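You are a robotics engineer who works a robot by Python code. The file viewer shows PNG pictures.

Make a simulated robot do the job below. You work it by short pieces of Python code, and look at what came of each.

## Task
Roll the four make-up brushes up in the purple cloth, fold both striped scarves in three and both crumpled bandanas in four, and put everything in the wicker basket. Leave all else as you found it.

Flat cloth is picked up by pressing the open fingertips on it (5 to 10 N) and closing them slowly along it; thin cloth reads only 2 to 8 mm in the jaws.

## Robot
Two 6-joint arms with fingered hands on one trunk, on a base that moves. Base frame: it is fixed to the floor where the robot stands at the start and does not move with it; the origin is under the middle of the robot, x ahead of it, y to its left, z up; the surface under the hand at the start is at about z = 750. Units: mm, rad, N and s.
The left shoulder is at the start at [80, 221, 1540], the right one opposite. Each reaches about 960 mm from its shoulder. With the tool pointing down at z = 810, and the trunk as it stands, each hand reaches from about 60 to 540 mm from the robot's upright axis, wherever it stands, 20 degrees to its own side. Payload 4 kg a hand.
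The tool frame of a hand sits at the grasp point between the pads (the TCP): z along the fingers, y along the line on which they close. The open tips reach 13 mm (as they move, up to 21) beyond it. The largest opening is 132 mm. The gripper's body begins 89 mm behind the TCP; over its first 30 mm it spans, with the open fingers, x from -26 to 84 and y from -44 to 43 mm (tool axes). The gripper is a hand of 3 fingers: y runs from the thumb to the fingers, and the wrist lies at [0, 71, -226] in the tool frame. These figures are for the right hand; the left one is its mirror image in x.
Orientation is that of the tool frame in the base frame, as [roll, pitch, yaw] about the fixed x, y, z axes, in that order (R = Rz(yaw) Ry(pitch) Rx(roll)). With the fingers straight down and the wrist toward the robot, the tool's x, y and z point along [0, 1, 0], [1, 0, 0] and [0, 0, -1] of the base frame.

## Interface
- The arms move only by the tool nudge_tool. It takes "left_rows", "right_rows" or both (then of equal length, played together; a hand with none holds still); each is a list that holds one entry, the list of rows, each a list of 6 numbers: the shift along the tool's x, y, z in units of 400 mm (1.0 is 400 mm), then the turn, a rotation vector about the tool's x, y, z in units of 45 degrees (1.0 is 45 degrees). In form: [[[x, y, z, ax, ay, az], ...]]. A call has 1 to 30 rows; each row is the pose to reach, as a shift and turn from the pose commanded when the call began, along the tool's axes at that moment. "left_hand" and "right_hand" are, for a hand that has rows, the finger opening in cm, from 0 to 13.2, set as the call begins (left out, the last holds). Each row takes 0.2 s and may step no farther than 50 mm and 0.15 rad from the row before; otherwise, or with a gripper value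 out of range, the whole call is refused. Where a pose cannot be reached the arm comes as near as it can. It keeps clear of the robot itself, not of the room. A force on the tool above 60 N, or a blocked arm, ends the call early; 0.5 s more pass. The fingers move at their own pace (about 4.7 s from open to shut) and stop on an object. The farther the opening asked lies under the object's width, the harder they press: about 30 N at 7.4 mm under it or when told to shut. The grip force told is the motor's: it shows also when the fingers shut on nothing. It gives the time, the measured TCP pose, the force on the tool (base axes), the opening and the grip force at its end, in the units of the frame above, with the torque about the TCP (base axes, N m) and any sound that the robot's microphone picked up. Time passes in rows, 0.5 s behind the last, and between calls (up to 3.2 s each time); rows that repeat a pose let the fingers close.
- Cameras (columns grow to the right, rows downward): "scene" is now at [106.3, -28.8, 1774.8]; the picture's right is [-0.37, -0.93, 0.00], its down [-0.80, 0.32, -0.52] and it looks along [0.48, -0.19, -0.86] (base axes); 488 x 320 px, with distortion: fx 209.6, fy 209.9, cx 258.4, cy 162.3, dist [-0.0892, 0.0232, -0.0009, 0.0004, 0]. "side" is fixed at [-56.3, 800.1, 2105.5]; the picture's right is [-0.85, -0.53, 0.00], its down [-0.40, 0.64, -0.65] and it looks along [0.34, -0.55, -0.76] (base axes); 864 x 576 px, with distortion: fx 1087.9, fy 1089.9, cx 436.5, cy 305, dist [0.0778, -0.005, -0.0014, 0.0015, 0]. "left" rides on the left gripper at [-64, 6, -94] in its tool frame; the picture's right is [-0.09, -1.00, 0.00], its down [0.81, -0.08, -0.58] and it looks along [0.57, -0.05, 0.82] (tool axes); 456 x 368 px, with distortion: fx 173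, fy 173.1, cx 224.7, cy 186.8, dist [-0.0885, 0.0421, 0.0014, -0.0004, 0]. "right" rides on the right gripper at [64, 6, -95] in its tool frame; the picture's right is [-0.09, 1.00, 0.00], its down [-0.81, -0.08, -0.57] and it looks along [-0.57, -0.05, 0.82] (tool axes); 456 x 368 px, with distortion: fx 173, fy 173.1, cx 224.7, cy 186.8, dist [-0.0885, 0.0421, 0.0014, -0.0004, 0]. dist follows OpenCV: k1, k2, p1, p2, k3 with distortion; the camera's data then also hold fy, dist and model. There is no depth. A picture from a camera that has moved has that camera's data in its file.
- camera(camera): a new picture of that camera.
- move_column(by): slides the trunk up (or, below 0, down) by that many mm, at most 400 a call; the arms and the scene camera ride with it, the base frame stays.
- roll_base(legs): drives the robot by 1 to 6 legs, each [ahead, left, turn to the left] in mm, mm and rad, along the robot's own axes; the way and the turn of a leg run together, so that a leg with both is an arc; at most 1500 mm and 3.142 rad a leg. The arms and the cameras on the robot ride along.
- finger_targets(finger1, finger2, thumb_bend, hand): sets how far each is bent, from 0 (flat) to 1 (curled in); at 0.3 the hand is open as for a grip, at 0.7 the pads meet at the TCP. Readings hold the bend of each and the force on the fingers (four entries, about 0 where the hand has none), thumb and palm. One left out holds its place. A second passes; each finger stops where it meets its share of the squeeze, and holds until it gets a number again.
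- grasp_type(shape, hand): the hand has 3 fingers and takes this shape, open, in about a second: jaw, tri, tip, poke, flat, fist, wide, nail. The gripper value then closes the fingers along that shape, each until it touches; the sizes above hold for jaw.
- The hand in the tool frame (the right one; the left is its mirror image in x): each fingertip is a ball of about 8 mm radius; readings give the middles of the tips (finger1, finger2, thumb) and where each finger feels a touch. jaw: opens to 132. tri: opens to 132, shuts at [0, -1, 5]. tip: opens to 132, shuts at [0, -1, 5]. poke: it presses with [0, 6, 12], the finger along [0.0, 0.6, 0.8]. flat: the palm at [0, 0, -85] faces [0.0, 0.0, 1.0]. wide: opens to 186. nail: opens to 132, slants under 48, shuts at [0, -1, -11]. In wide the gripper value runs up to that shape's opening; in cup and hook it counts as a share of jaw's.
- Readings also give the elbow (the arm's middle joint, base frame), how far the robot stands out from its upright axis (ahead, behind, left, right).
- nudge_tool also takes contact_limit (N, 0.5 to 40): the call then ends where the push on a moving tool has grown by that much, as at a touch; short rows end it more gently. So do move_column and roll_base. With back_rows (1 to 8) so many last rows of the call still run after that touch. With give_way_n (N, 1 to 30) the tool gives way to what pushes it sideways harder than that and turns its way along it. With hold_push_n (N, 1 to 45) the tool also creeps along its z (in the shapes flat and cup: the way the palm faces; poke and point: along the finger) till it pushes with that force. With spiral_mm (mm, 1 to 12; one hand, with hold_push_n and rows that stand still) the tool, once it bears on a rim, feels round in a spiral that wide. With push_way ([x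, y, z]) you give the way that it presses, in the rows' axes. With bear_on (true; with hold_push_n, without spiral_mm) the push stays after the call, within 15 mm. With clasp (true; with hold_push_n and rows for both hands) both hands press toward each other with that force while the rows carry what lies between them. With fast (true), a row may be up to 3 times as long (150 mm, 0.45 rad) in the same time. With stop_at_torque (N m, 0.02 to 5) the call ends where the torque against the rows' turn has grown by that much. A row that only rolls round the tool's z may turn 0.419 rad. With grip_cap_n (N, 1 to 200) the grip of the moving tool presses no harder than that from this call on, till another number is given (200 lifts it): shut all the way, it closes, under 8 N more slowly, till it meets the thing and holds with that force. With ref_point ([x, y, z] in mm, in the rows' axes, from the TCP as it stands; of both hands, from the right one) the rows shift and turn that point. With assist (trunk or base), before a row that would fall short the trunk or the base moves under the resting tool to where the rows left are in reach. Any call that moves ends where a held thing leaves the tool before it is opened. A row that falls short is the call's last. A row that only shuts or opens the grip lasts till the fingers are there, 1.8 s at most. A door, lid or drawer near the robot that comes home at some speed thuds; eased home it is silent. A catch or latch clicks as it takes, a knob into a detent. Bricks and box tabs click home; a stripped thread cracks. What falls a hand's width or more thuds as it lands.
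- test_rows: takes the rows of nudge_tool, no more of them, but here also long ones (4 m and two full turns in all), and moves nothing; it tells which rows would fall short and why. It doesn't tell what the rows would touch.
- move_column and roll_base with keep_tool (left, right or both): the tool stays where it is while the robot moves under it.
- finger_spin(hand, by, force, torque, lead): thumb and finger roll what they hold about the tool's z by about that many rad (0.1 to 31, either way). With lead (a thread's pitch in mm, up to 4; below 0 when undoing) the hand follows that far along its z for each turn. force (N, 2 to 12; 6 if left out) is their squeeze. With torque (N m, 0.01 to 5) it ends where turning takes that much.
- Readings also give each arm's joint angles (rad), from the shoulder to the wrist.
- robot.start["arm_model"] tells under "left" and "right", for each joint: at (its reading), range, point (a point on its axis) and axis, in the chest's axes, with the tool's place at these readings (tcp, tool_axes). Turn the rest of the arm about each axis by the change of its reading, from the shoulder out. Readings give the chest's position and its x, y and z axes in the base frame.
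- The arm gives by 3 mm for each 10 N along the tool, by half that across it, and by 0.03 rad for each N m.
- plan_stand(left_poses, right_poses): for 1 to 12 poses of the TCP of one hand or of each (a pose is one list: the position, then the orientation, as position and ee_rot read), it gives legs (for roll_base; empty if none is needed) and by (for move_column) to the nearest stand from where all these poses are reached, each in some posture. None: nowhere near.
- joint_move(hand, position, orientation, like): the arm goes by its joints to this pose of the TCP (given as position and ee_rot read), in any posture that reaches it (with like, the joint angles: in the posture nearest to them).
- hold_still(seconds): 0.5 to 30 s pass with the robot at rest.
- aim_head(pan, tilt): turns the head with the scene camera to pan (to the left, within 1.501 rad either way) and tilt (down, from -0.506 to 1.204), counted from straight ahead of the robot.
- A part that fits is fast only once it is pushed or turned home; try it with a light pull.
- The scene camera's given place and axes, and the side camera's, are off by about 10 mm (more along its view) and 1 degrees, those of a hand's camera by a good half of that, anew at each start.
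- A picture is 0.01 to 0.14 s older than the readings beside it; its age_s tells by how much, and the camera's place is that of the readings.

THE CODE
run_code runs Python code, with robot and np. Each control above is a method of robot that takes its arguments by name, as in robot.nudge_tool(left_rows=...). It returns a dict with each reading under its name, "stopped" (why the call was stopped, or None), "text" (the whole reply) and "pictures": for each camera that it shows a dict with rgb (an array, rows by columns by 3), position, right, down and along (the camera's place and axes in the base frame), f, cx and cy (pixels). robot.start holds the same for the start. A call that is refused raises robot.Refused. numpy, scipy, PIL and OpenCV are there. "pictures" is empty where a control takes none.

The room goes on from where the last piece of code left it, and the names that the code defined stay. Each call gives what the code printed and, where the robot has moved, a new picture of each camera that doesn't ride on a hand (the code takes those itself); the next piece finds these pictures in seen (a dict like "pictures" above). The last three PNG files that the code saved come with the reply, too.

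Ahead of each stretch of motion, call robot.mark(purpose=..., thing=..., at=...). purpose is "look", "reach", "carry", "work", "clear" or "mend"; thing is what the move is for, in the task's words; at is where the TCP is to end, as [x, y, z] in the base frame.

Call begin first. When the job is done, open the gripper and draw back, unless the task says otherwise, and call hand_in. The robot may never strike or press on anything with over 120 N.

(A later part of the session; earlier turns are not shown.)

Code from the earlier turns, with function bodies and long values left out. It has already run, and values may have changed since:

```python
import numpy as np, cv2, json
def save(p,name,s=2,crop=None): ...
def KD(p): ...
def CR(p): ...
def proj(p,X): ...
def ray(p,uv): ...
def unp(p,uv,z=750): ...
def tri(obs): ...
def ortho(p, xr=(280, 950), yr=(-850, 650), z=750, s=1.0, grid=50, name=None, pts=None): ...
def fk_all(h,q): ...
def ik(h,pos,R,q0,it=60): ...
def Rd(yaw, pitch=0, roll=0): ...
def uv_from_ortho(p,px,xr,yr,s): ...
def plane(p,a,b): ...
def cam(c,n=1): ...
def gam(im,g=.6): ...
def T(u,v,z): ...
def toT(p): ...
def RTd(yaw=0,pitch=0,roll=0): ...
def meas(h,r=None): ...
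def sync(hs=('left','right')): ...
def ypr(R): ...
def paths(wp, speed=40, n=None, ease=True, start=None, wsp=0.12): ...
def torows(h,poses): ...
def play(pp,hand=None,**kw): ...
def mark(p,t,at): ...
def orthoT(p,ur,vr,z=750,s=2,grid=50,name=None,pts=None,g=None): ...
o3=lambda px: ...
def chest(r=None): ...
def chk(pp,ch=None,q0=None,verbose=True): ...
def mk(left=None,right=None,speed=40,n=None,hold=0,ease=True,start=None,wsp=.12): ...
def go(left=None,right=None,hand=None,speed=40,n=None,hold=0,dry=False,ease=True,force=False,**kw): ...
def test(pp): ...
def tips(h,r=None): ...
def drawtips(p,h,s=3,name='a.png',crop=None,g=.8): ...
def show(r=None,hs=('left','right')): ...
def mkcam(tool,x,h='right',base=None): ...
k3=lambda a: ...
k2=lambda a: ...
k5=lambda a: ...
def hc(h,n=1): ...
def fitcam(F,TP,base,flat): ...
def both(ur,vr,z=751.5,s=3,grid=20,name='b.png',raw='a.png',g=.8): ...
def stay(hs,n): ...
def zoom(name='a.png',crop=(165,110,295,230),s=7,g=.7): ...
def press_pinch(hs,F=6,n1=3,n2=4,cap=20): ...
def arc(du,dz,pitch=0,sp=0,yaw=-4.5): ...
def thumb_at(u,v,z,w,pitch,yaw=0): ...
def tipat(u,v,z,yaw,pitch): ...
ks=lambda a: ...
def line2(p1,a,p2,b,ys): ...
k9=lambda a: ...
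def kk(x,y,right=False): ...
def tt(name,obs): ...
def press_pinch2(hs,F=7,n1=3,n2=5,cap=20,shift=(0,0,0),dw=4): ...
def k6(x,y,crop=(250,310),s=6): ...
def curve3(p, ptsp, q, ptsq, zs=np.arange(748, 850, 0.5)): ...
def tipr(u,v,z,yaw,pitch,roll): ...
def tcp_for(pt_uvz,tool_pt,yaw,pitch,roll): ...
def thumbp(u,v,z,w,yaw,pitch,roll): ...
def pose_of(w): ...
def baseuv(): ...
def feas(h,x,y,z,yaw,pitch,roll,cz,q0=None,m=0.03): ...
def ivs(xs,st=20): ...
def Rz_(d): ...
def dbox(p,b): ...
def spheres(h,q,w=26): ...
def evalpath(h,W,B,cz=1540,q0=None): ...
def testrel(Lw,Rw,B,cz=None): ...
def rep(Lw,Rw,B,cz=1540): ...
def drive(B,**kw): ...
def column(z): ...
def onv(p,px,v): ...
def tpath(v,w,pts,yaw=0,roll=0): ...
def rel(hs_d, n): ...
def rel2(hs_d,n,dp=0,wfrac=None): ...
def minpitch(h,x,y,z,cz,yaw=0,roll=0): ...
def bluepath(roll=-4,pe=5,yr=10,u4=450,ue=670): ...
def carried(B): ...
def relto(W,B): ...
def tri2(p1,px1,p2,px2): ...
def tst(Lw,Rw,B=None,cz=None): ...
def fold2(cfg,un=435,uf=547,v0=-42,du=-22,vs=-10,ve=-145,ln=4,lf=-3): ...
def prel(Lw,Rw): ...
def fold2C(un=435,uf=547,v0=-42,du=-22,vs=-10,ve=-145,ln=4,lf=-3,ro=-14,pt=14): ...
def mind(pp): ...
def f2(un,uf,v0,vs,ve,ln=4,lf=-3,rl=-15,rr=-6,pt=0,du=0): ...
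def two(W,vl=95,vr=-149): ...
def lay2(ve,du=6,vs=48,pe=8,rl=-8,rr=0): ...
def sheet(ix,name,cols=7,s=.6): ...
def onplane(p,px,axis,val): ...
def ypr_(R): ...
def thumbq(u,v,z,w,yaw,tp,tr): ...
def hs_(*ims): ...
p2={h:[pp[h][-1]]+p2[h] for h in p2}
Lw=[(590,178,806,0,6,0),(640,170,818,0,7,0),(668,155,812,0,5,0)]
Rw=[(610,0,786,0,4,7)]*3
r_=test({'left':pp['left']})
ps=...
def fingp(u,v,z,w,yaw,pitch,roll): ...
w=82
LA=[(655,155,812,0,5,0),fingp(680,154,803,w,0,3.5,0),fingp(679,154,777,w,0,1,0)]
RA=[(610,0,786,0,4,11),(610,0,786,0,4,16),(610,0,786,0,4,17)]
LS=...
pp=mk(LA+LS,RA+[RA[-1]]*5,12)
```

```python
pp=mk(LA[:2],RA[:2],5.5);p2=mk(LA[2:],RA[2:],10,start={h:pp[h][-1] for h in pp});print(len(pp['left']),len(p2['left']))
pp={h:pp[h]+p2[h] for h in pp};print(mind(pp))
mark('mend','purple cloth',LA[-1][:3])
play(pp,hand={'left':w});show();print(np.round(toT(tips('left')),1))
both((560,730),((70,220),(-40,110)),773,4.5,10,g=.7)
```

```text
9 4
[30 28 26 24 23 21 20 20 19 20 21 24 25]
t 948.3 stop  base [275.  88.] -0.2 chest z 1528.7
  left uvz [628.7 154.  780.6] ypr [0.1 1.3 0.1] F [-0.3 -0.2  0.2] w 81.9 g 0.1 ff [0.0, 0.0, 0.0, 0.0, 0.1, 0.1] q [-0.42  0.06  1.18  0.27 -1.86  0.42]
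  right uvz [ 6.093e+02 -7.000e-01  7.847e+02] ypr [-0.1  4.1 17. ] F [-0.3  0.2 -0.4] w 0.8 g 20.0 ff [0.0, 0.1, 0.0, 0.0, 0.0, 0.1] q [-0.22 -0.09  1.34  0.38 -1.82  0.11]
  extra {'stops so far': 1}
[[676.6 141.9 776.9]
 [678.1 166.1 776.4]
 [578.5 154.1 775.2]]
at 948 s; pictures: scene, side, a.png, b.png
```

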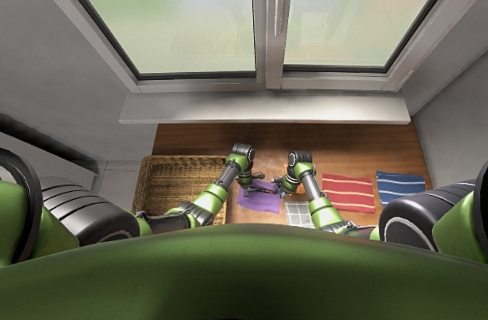

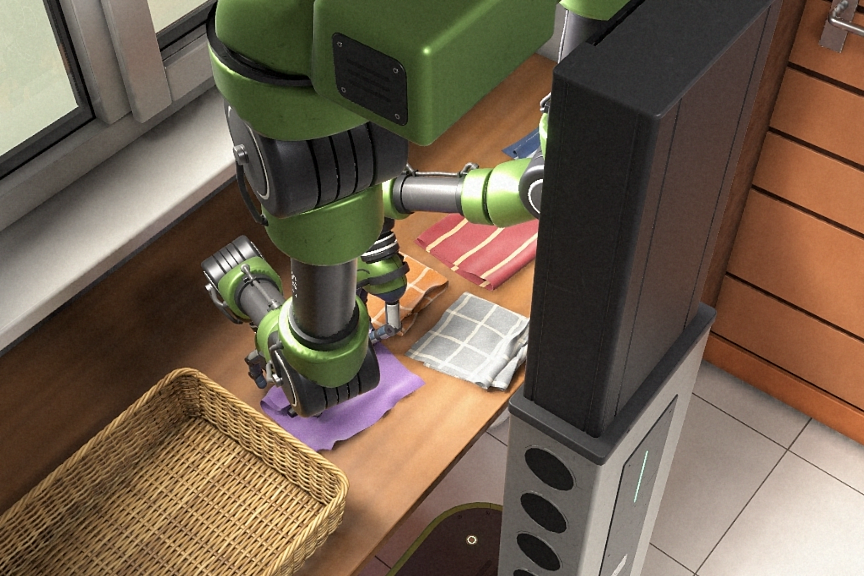

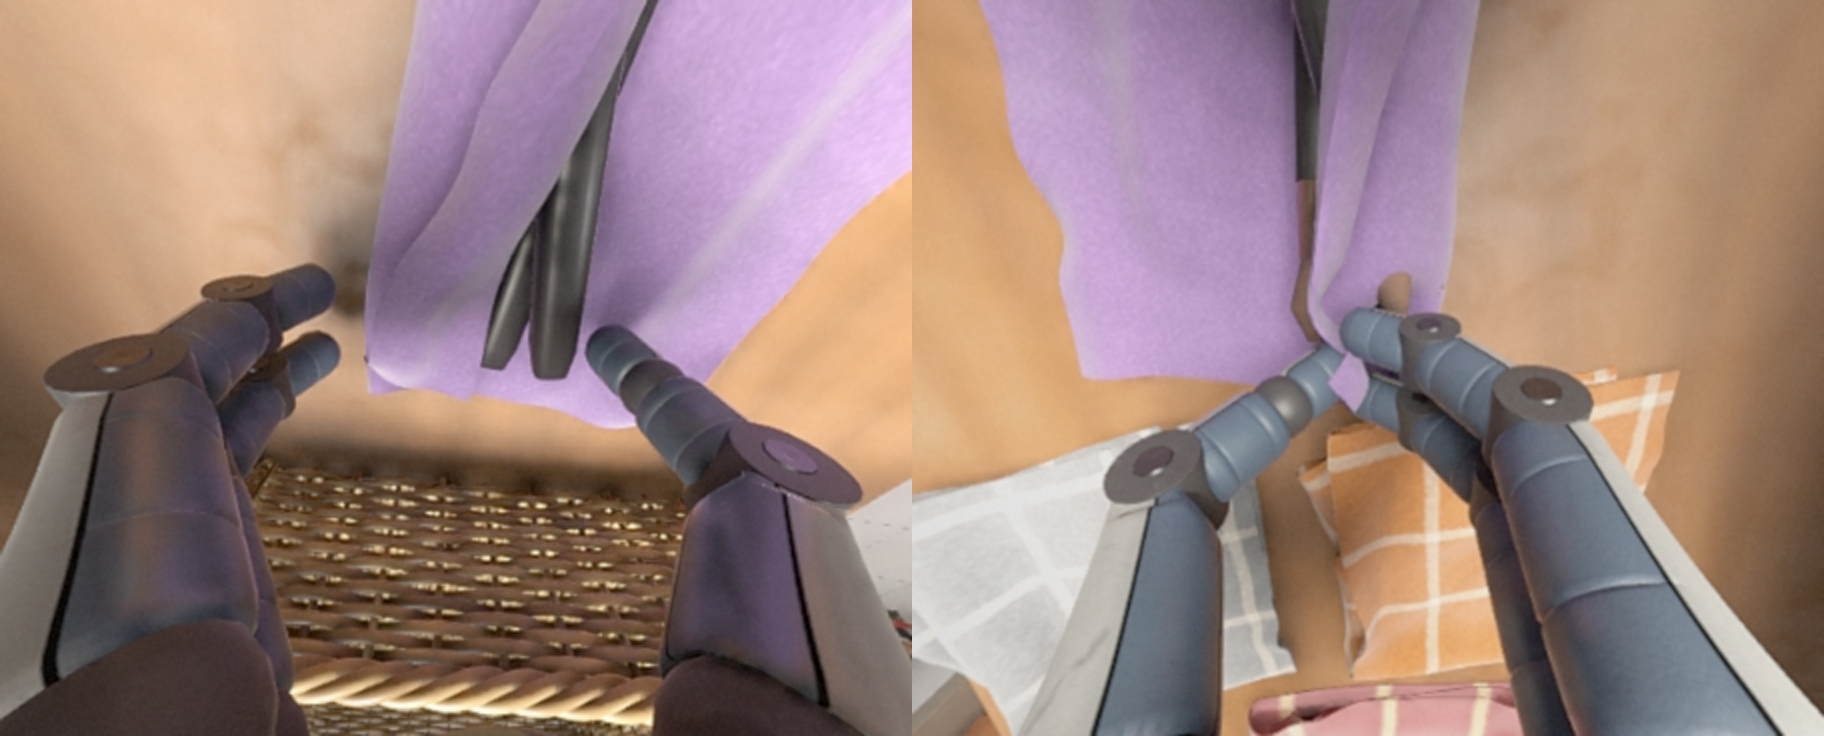

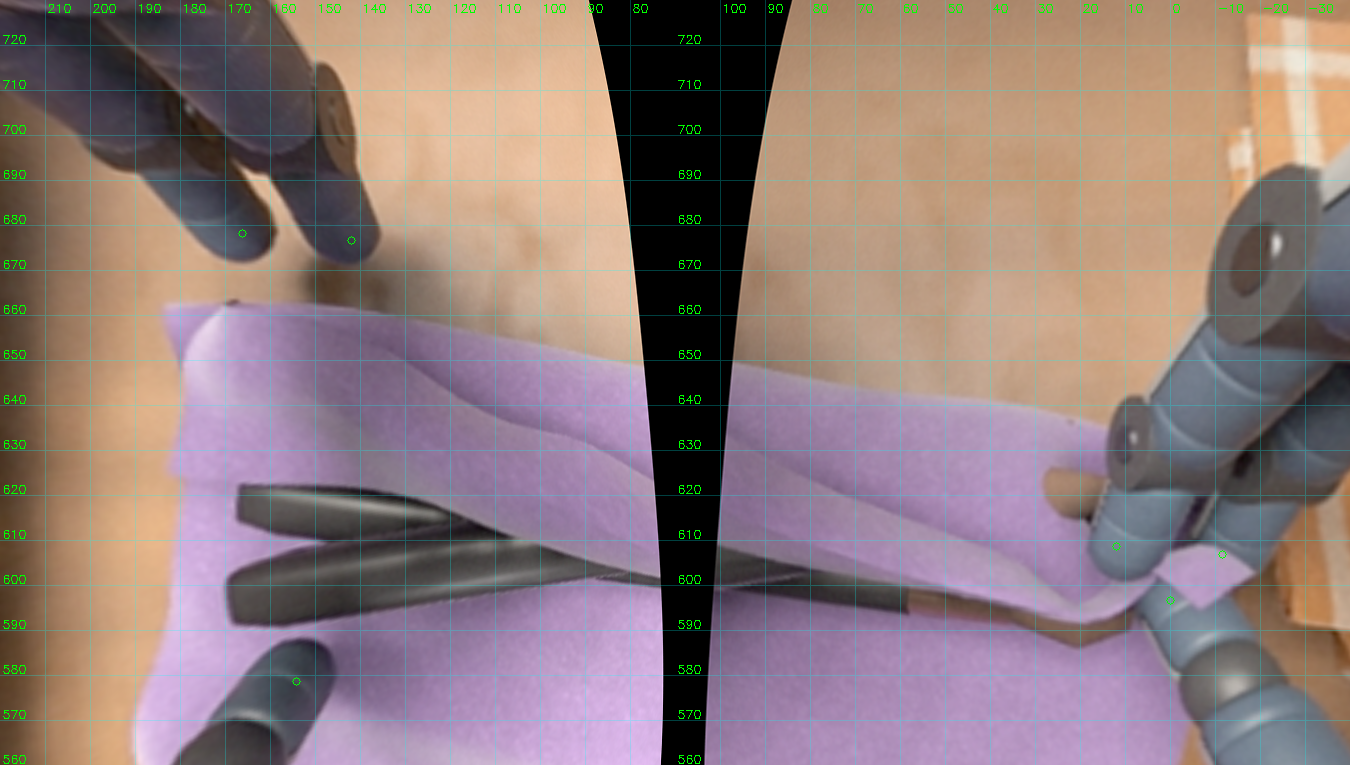

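```python
mark('mend','purple cloth',LS[-1][:3])
LS=[fingp(660,154,778,w,0,1,0),fingp(632,153,779,w,0,1,0),fingp(622,153,785,w,0,1.5,0)]
play(mk(LS,None,8));show();print(np.round(toT(tips('left')),1))
both((560,730),((70,220),(-40,110)),775,4.5,10,g=.7)
ps=cam('side',3);save(gam(ps['rgb'],.8),'c.png',6,(230,300,430,460))
```

```text
t 950.8 stop  base [275.  88.] -0.2 chest z 1528.7
  left uvz [571.7 153.1 788. ] ypr [0.1 1.7 0.1] F [-0.5 -0.4 -0.3] w 82.1 g 0.0 ff [0.0, 0.0, 0.0, 0.0, 0.0, 0.0] q [-0.5  -0.09  1.37  0.31 -1.87  0.5 ]
  right uvz [ 6.093e+02 -6.000e-01  7.847e+02] ypr [-0.1  4.1 17. ] F [-0.4  0.2 -0.4] w 0.8 g 19.9 ff [0.1, 0.1, 0.0, 0.0, 0.1, 0.0] q [-0.22 -0.09  1.33  0.38 -1.82  0.11]
  extra {'stops so far': 1}
[[620.6 142.1 784. ]
 [621.1 165.2 784.2]
 [521.5 153.2 782.2]]
at 951 s; pictures: scene, side, a.png, b.png, c.png
```

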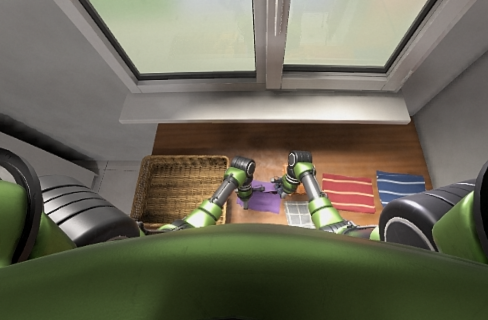

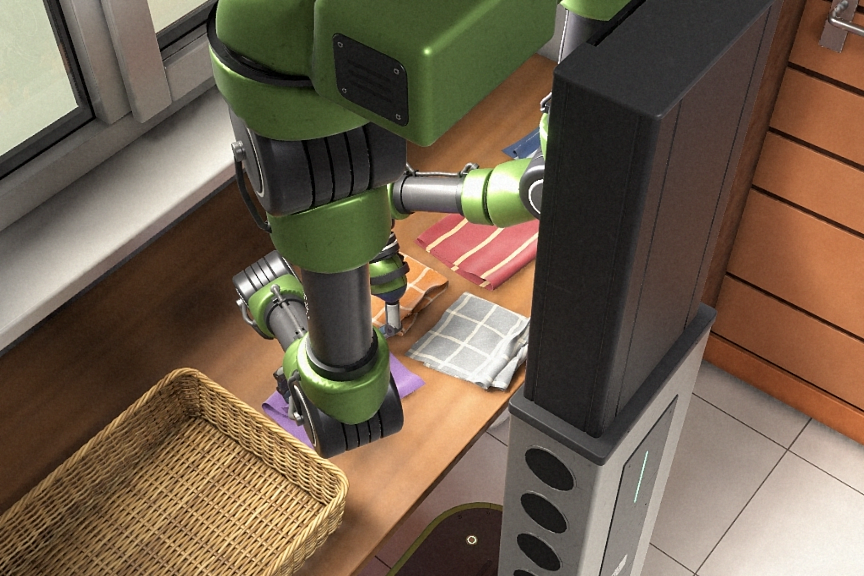

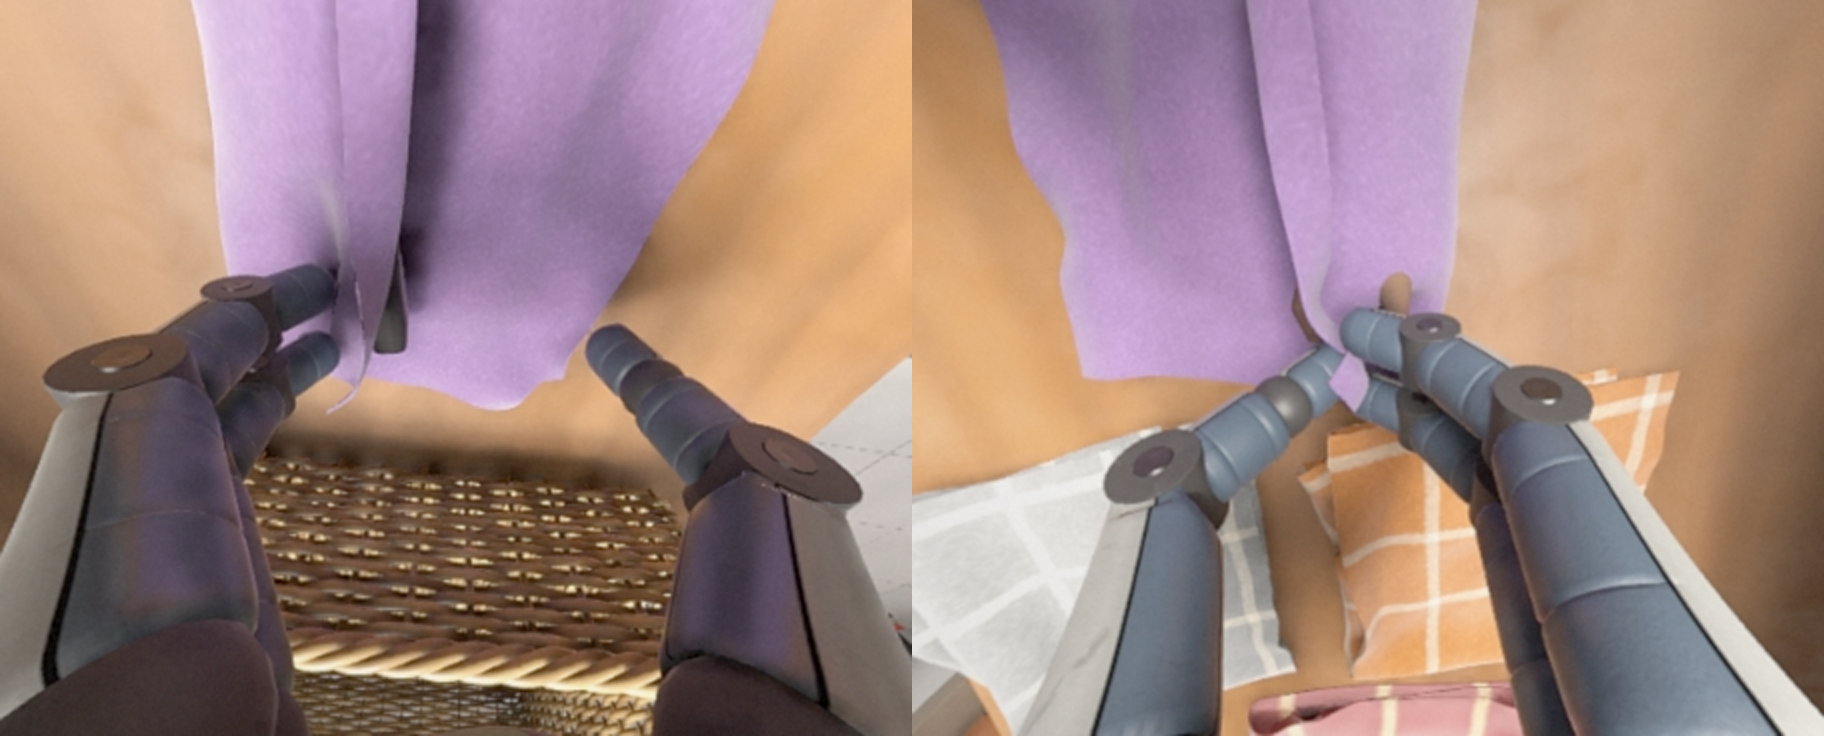

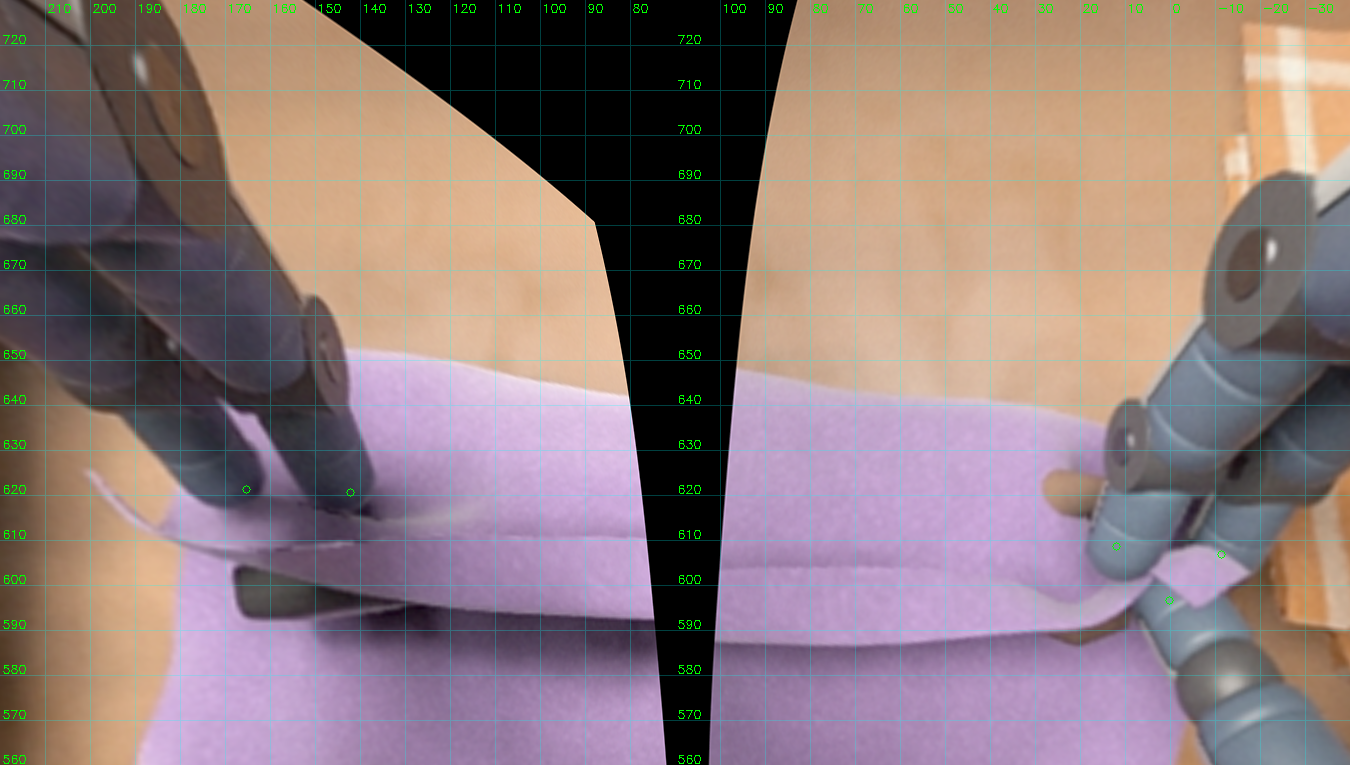

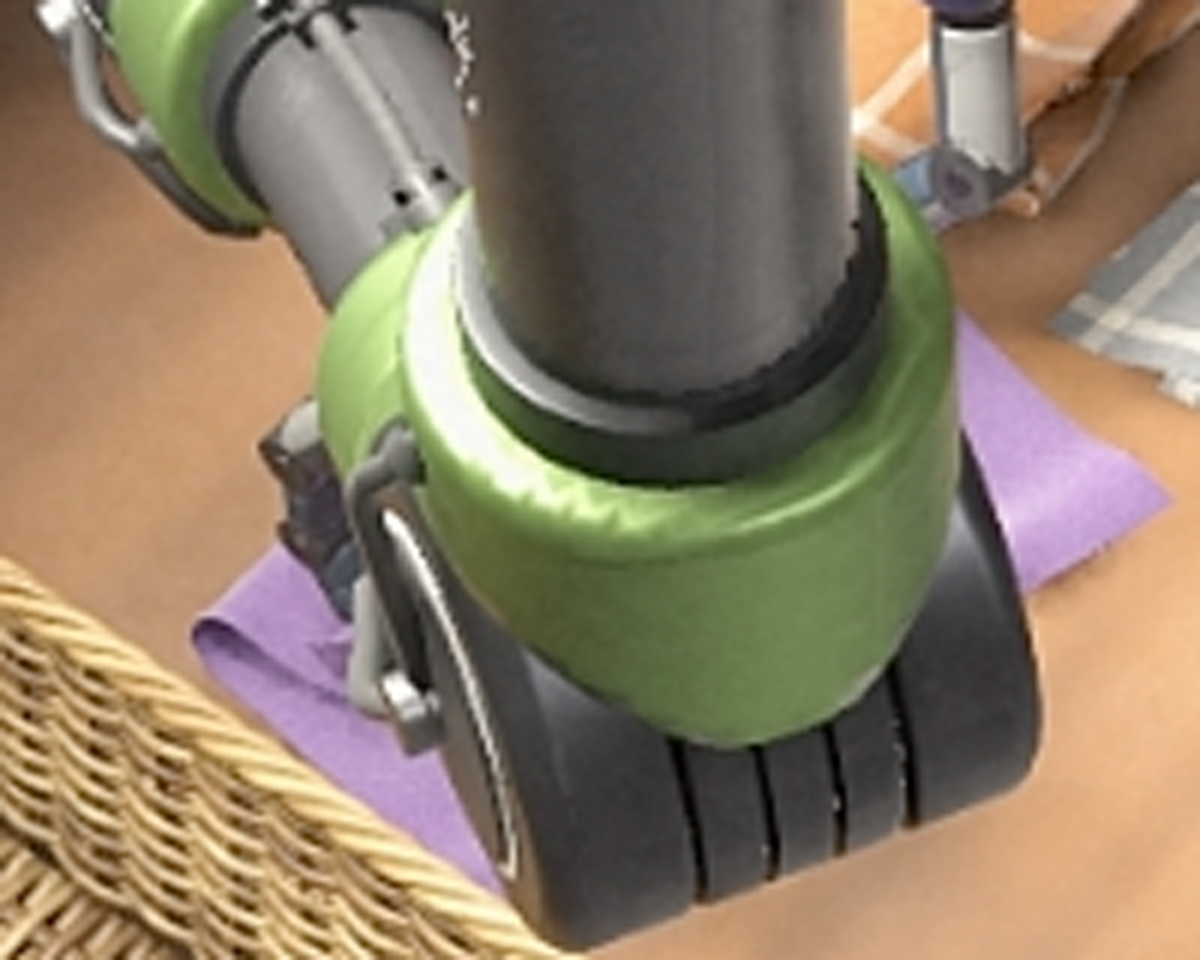

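```python
show()
```

```text
t 950.8 stop  base [275.  88.] -0.2 chest z 1528.7
  left uvz [571.7 153.1 788. ] ypr [0.1 1.7 0.1] F [-0.5 -0.4 -0.3] w 82.1 g 0.0 ff [0.0, 0.0, 0.0, 0.0, 0.0, 0.0] q [-0.5  -0.09  1.37  0.31 -1.87  0.5 ]
  right uvz [ 6.093e+02 -6.000e-01  7.847e+02] ypr [-0.1  4.1 17. ] F [-0.4  0.2 -0.4] w 0.8 g 19.9 ff [0.1, 0.1, 0.0, 0.0, 0.1, 0.0] q [-0.22 -0.09  1.33  0.38 -1.82  0.11]
  extra {'stops so far': 1}
at 951 s; pictures: none, as the robot has not moved
```

```python
both((480,700),((60,240),(-60,120)),z=775,s=4,grid=20)
p=cam('side',3); save(p,'c.png',1.5)
```

```text
at 951 s; pictures: a.png, b.png, c.png
```

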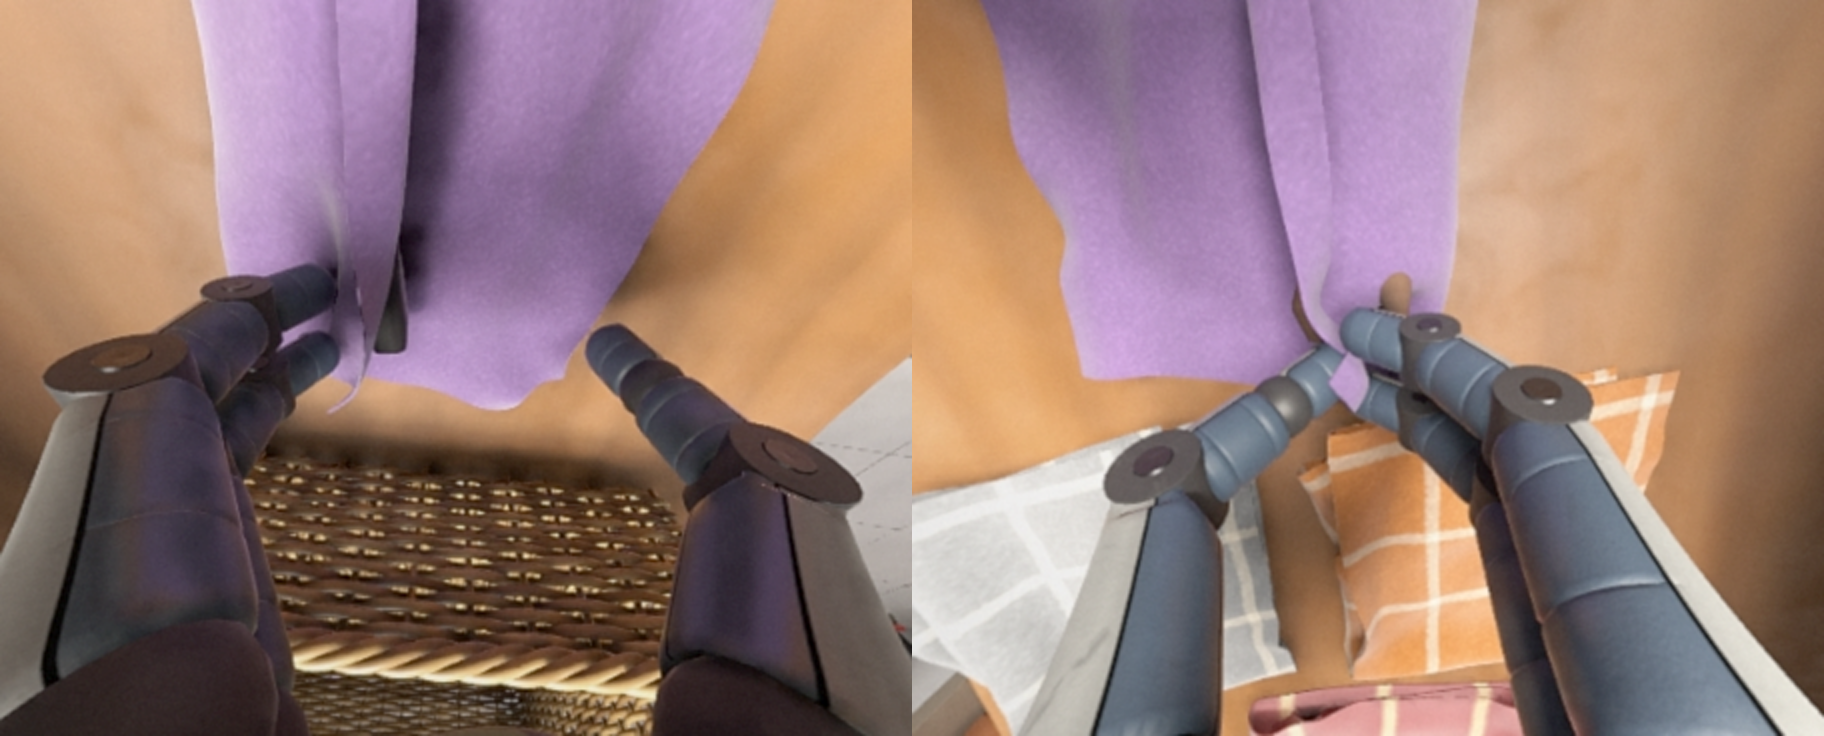

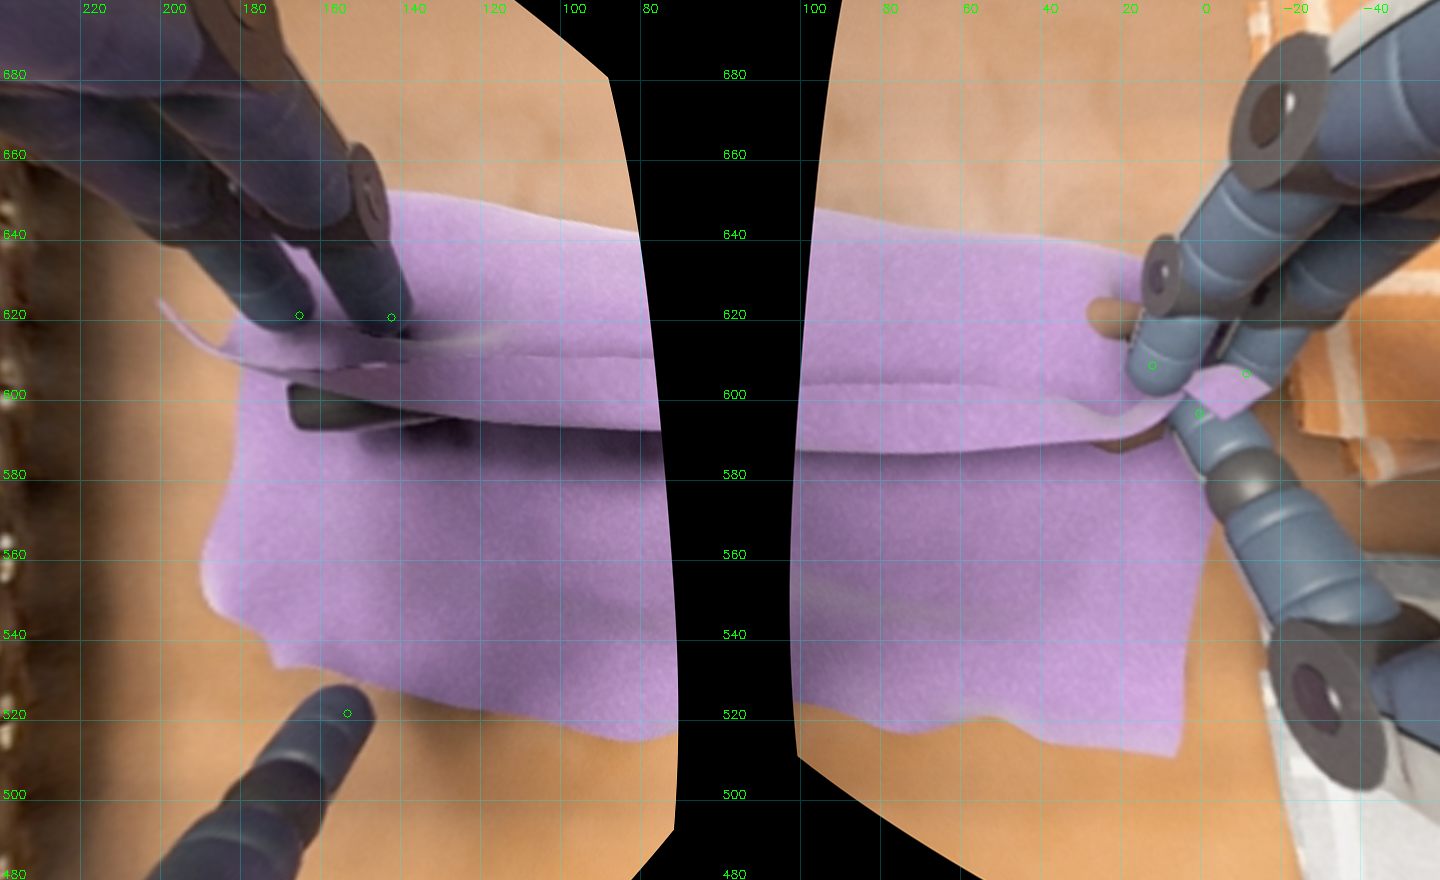

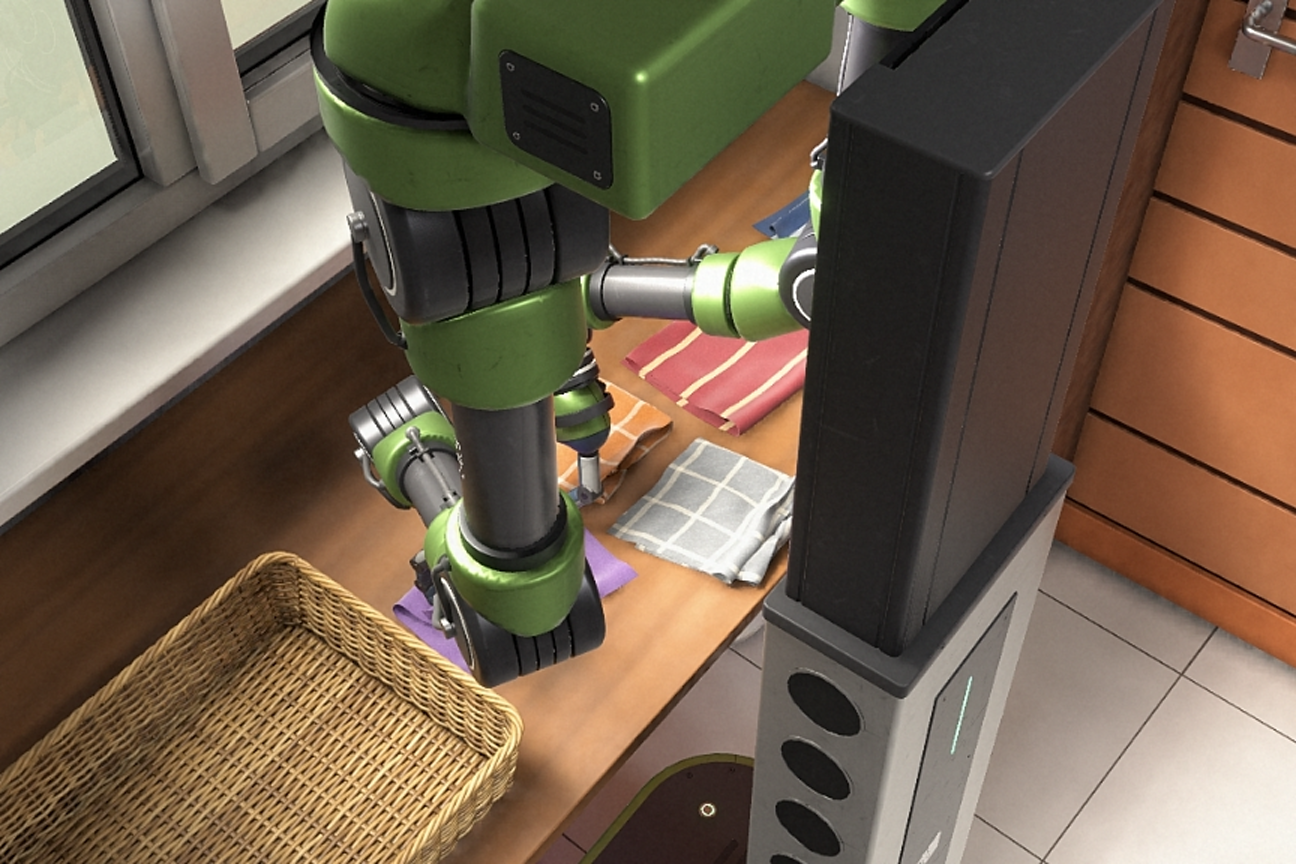

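```python
Lw=[fingp(613,153,791,82,0,2,0),fingp(600,153,796,82,0,3,0),fingp(585,153,793,82,0,3,0),fingp(578,153,787,82,0,2,0)]
pp=mk(Lw,None,speed=9)
print(len(pp['left']), 'every row' in test(pp)['text'])
mark('work','purple cloth',Lw[-1])
play(pp); show()
both((480,700),((60,240),(-60,120)),z=775,s=4,grid=20)
```

```text
test 7 rows: ['every row is in reach']
7 True
t 953.1 stop  base [275.  88.] -0.2 chest z 1528.7
  left uvz [527.4 153.3 789.1] ypr [0.1 2.4 0.2] F [-0.5 -0.  -0.5] w 82.1 g 0.0 ff [0.0, 0.1, 0.1, 0.0, 0.0, 0.0] q [-0.58 -0.2   1.48  0.35 -1.83  0.58]
  right uvz [ 6.093e+02 -5.000e-01  7.847e+02] ypr [-0.1  4.1 17. ] F [-0.7 -0.1 -0.6] w 0.8 g 19.7 ff [0.1, 0.0, 0.1, 0.0, 0.1, 0.1] q [-0.22 -0.09  1.33  0.38 -1.82  0.11]
  extra {'stops so far': 1}
at 953 s; pictures: scene, side, a.png, b.png
```

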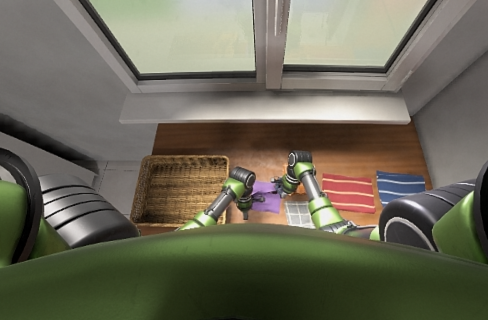

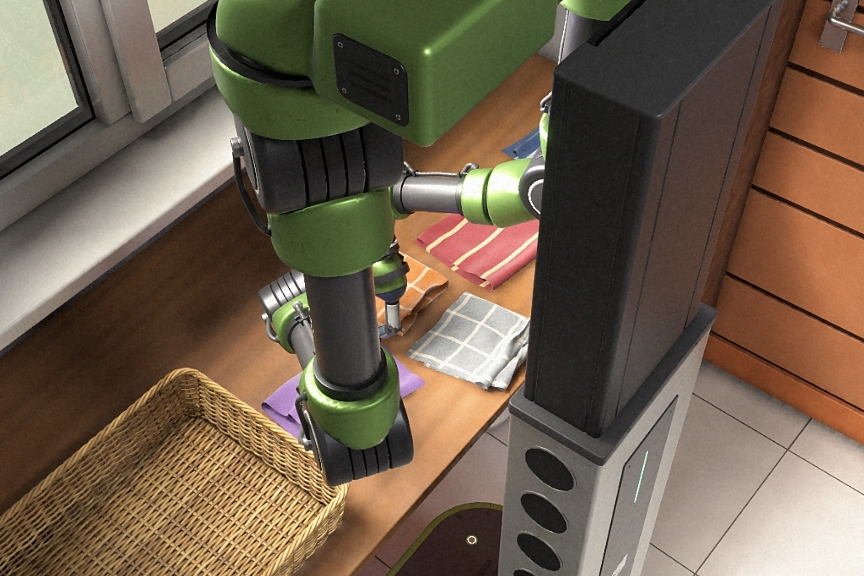

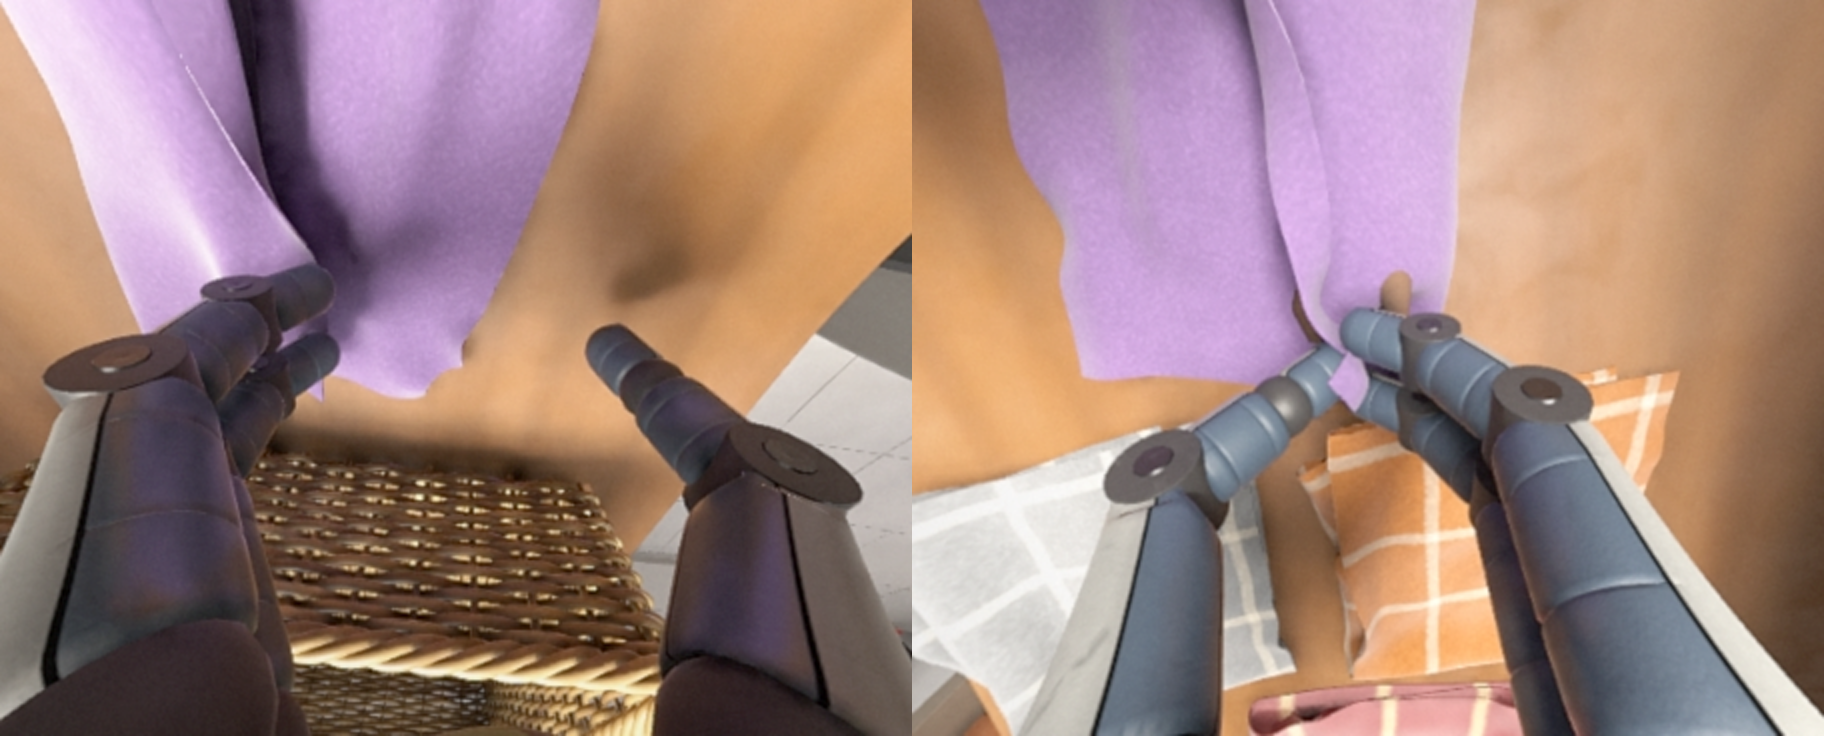

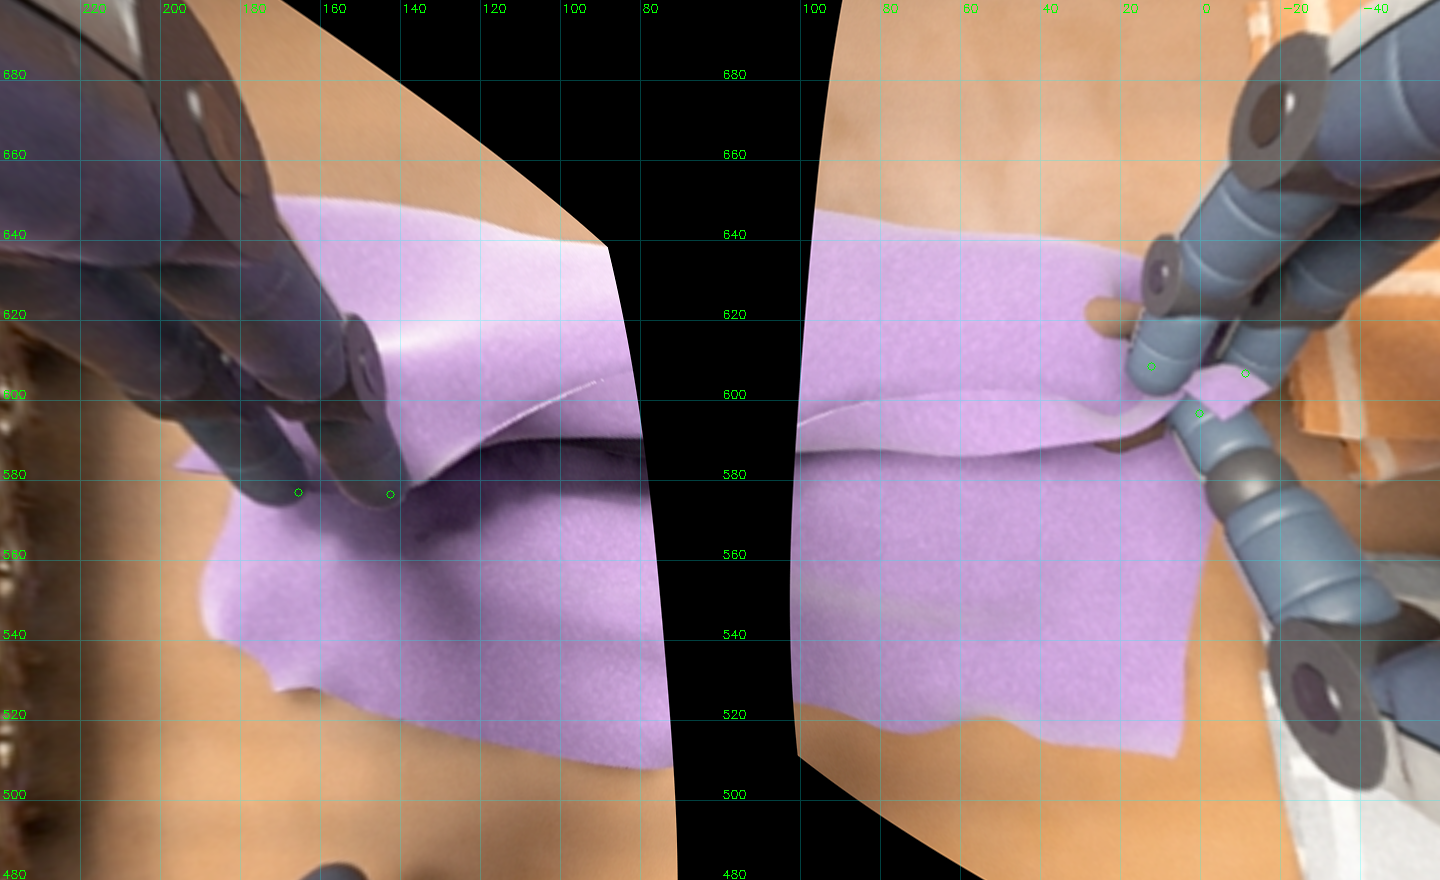

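```python
Rw=[(594,0,787,0,4,14)]
pp=mk(None,Rw,speed=8)
mark('work','purple cloth',Rw[-1])
play(pp)
Rw=[(584,0,787,0,4,12),(570,2,786,0,4,8),(552,4,786,0,4,4)]
pp=mk(None,Rw,speed=7)
print(len(pp['right']))
mark('clear','purple cloth',Rw[-1])
play(pp,hand={'right':40}); show()
both((460,680),((60,240),(-60,120)),z=770,s=4,grid=20)
```

```text
8
t 956.5 stop  base [275.  88.] -0.2 chest z 1528.7
  left uvz [527.4 153.3 789.1] ypr [0.1 2.4 0.2] F [-0.1  0.1 -0.1] w 82.1 g 0.0 ff [0.0, 0.0, 0.0, 0.0, 0.0, 0.0] q [-0.58 -0.2   1.48  0.35 -1.83  0.58]
  right uvz [551.3   3.8 784.8] ypr [-0.2  4.1  3.9] F [ 0.2 -0.6 -0.2] w 41.2 g 0.1 ff [0.0, 0.0, 0.0, 0.0, 0.0, 0.0] q [-0.46 -0.2   1.46  0.32 -1.81  0.43]
  extra {'stops so far': 1}
at 957 s; pictures: scene, side, a.png, b.png
```

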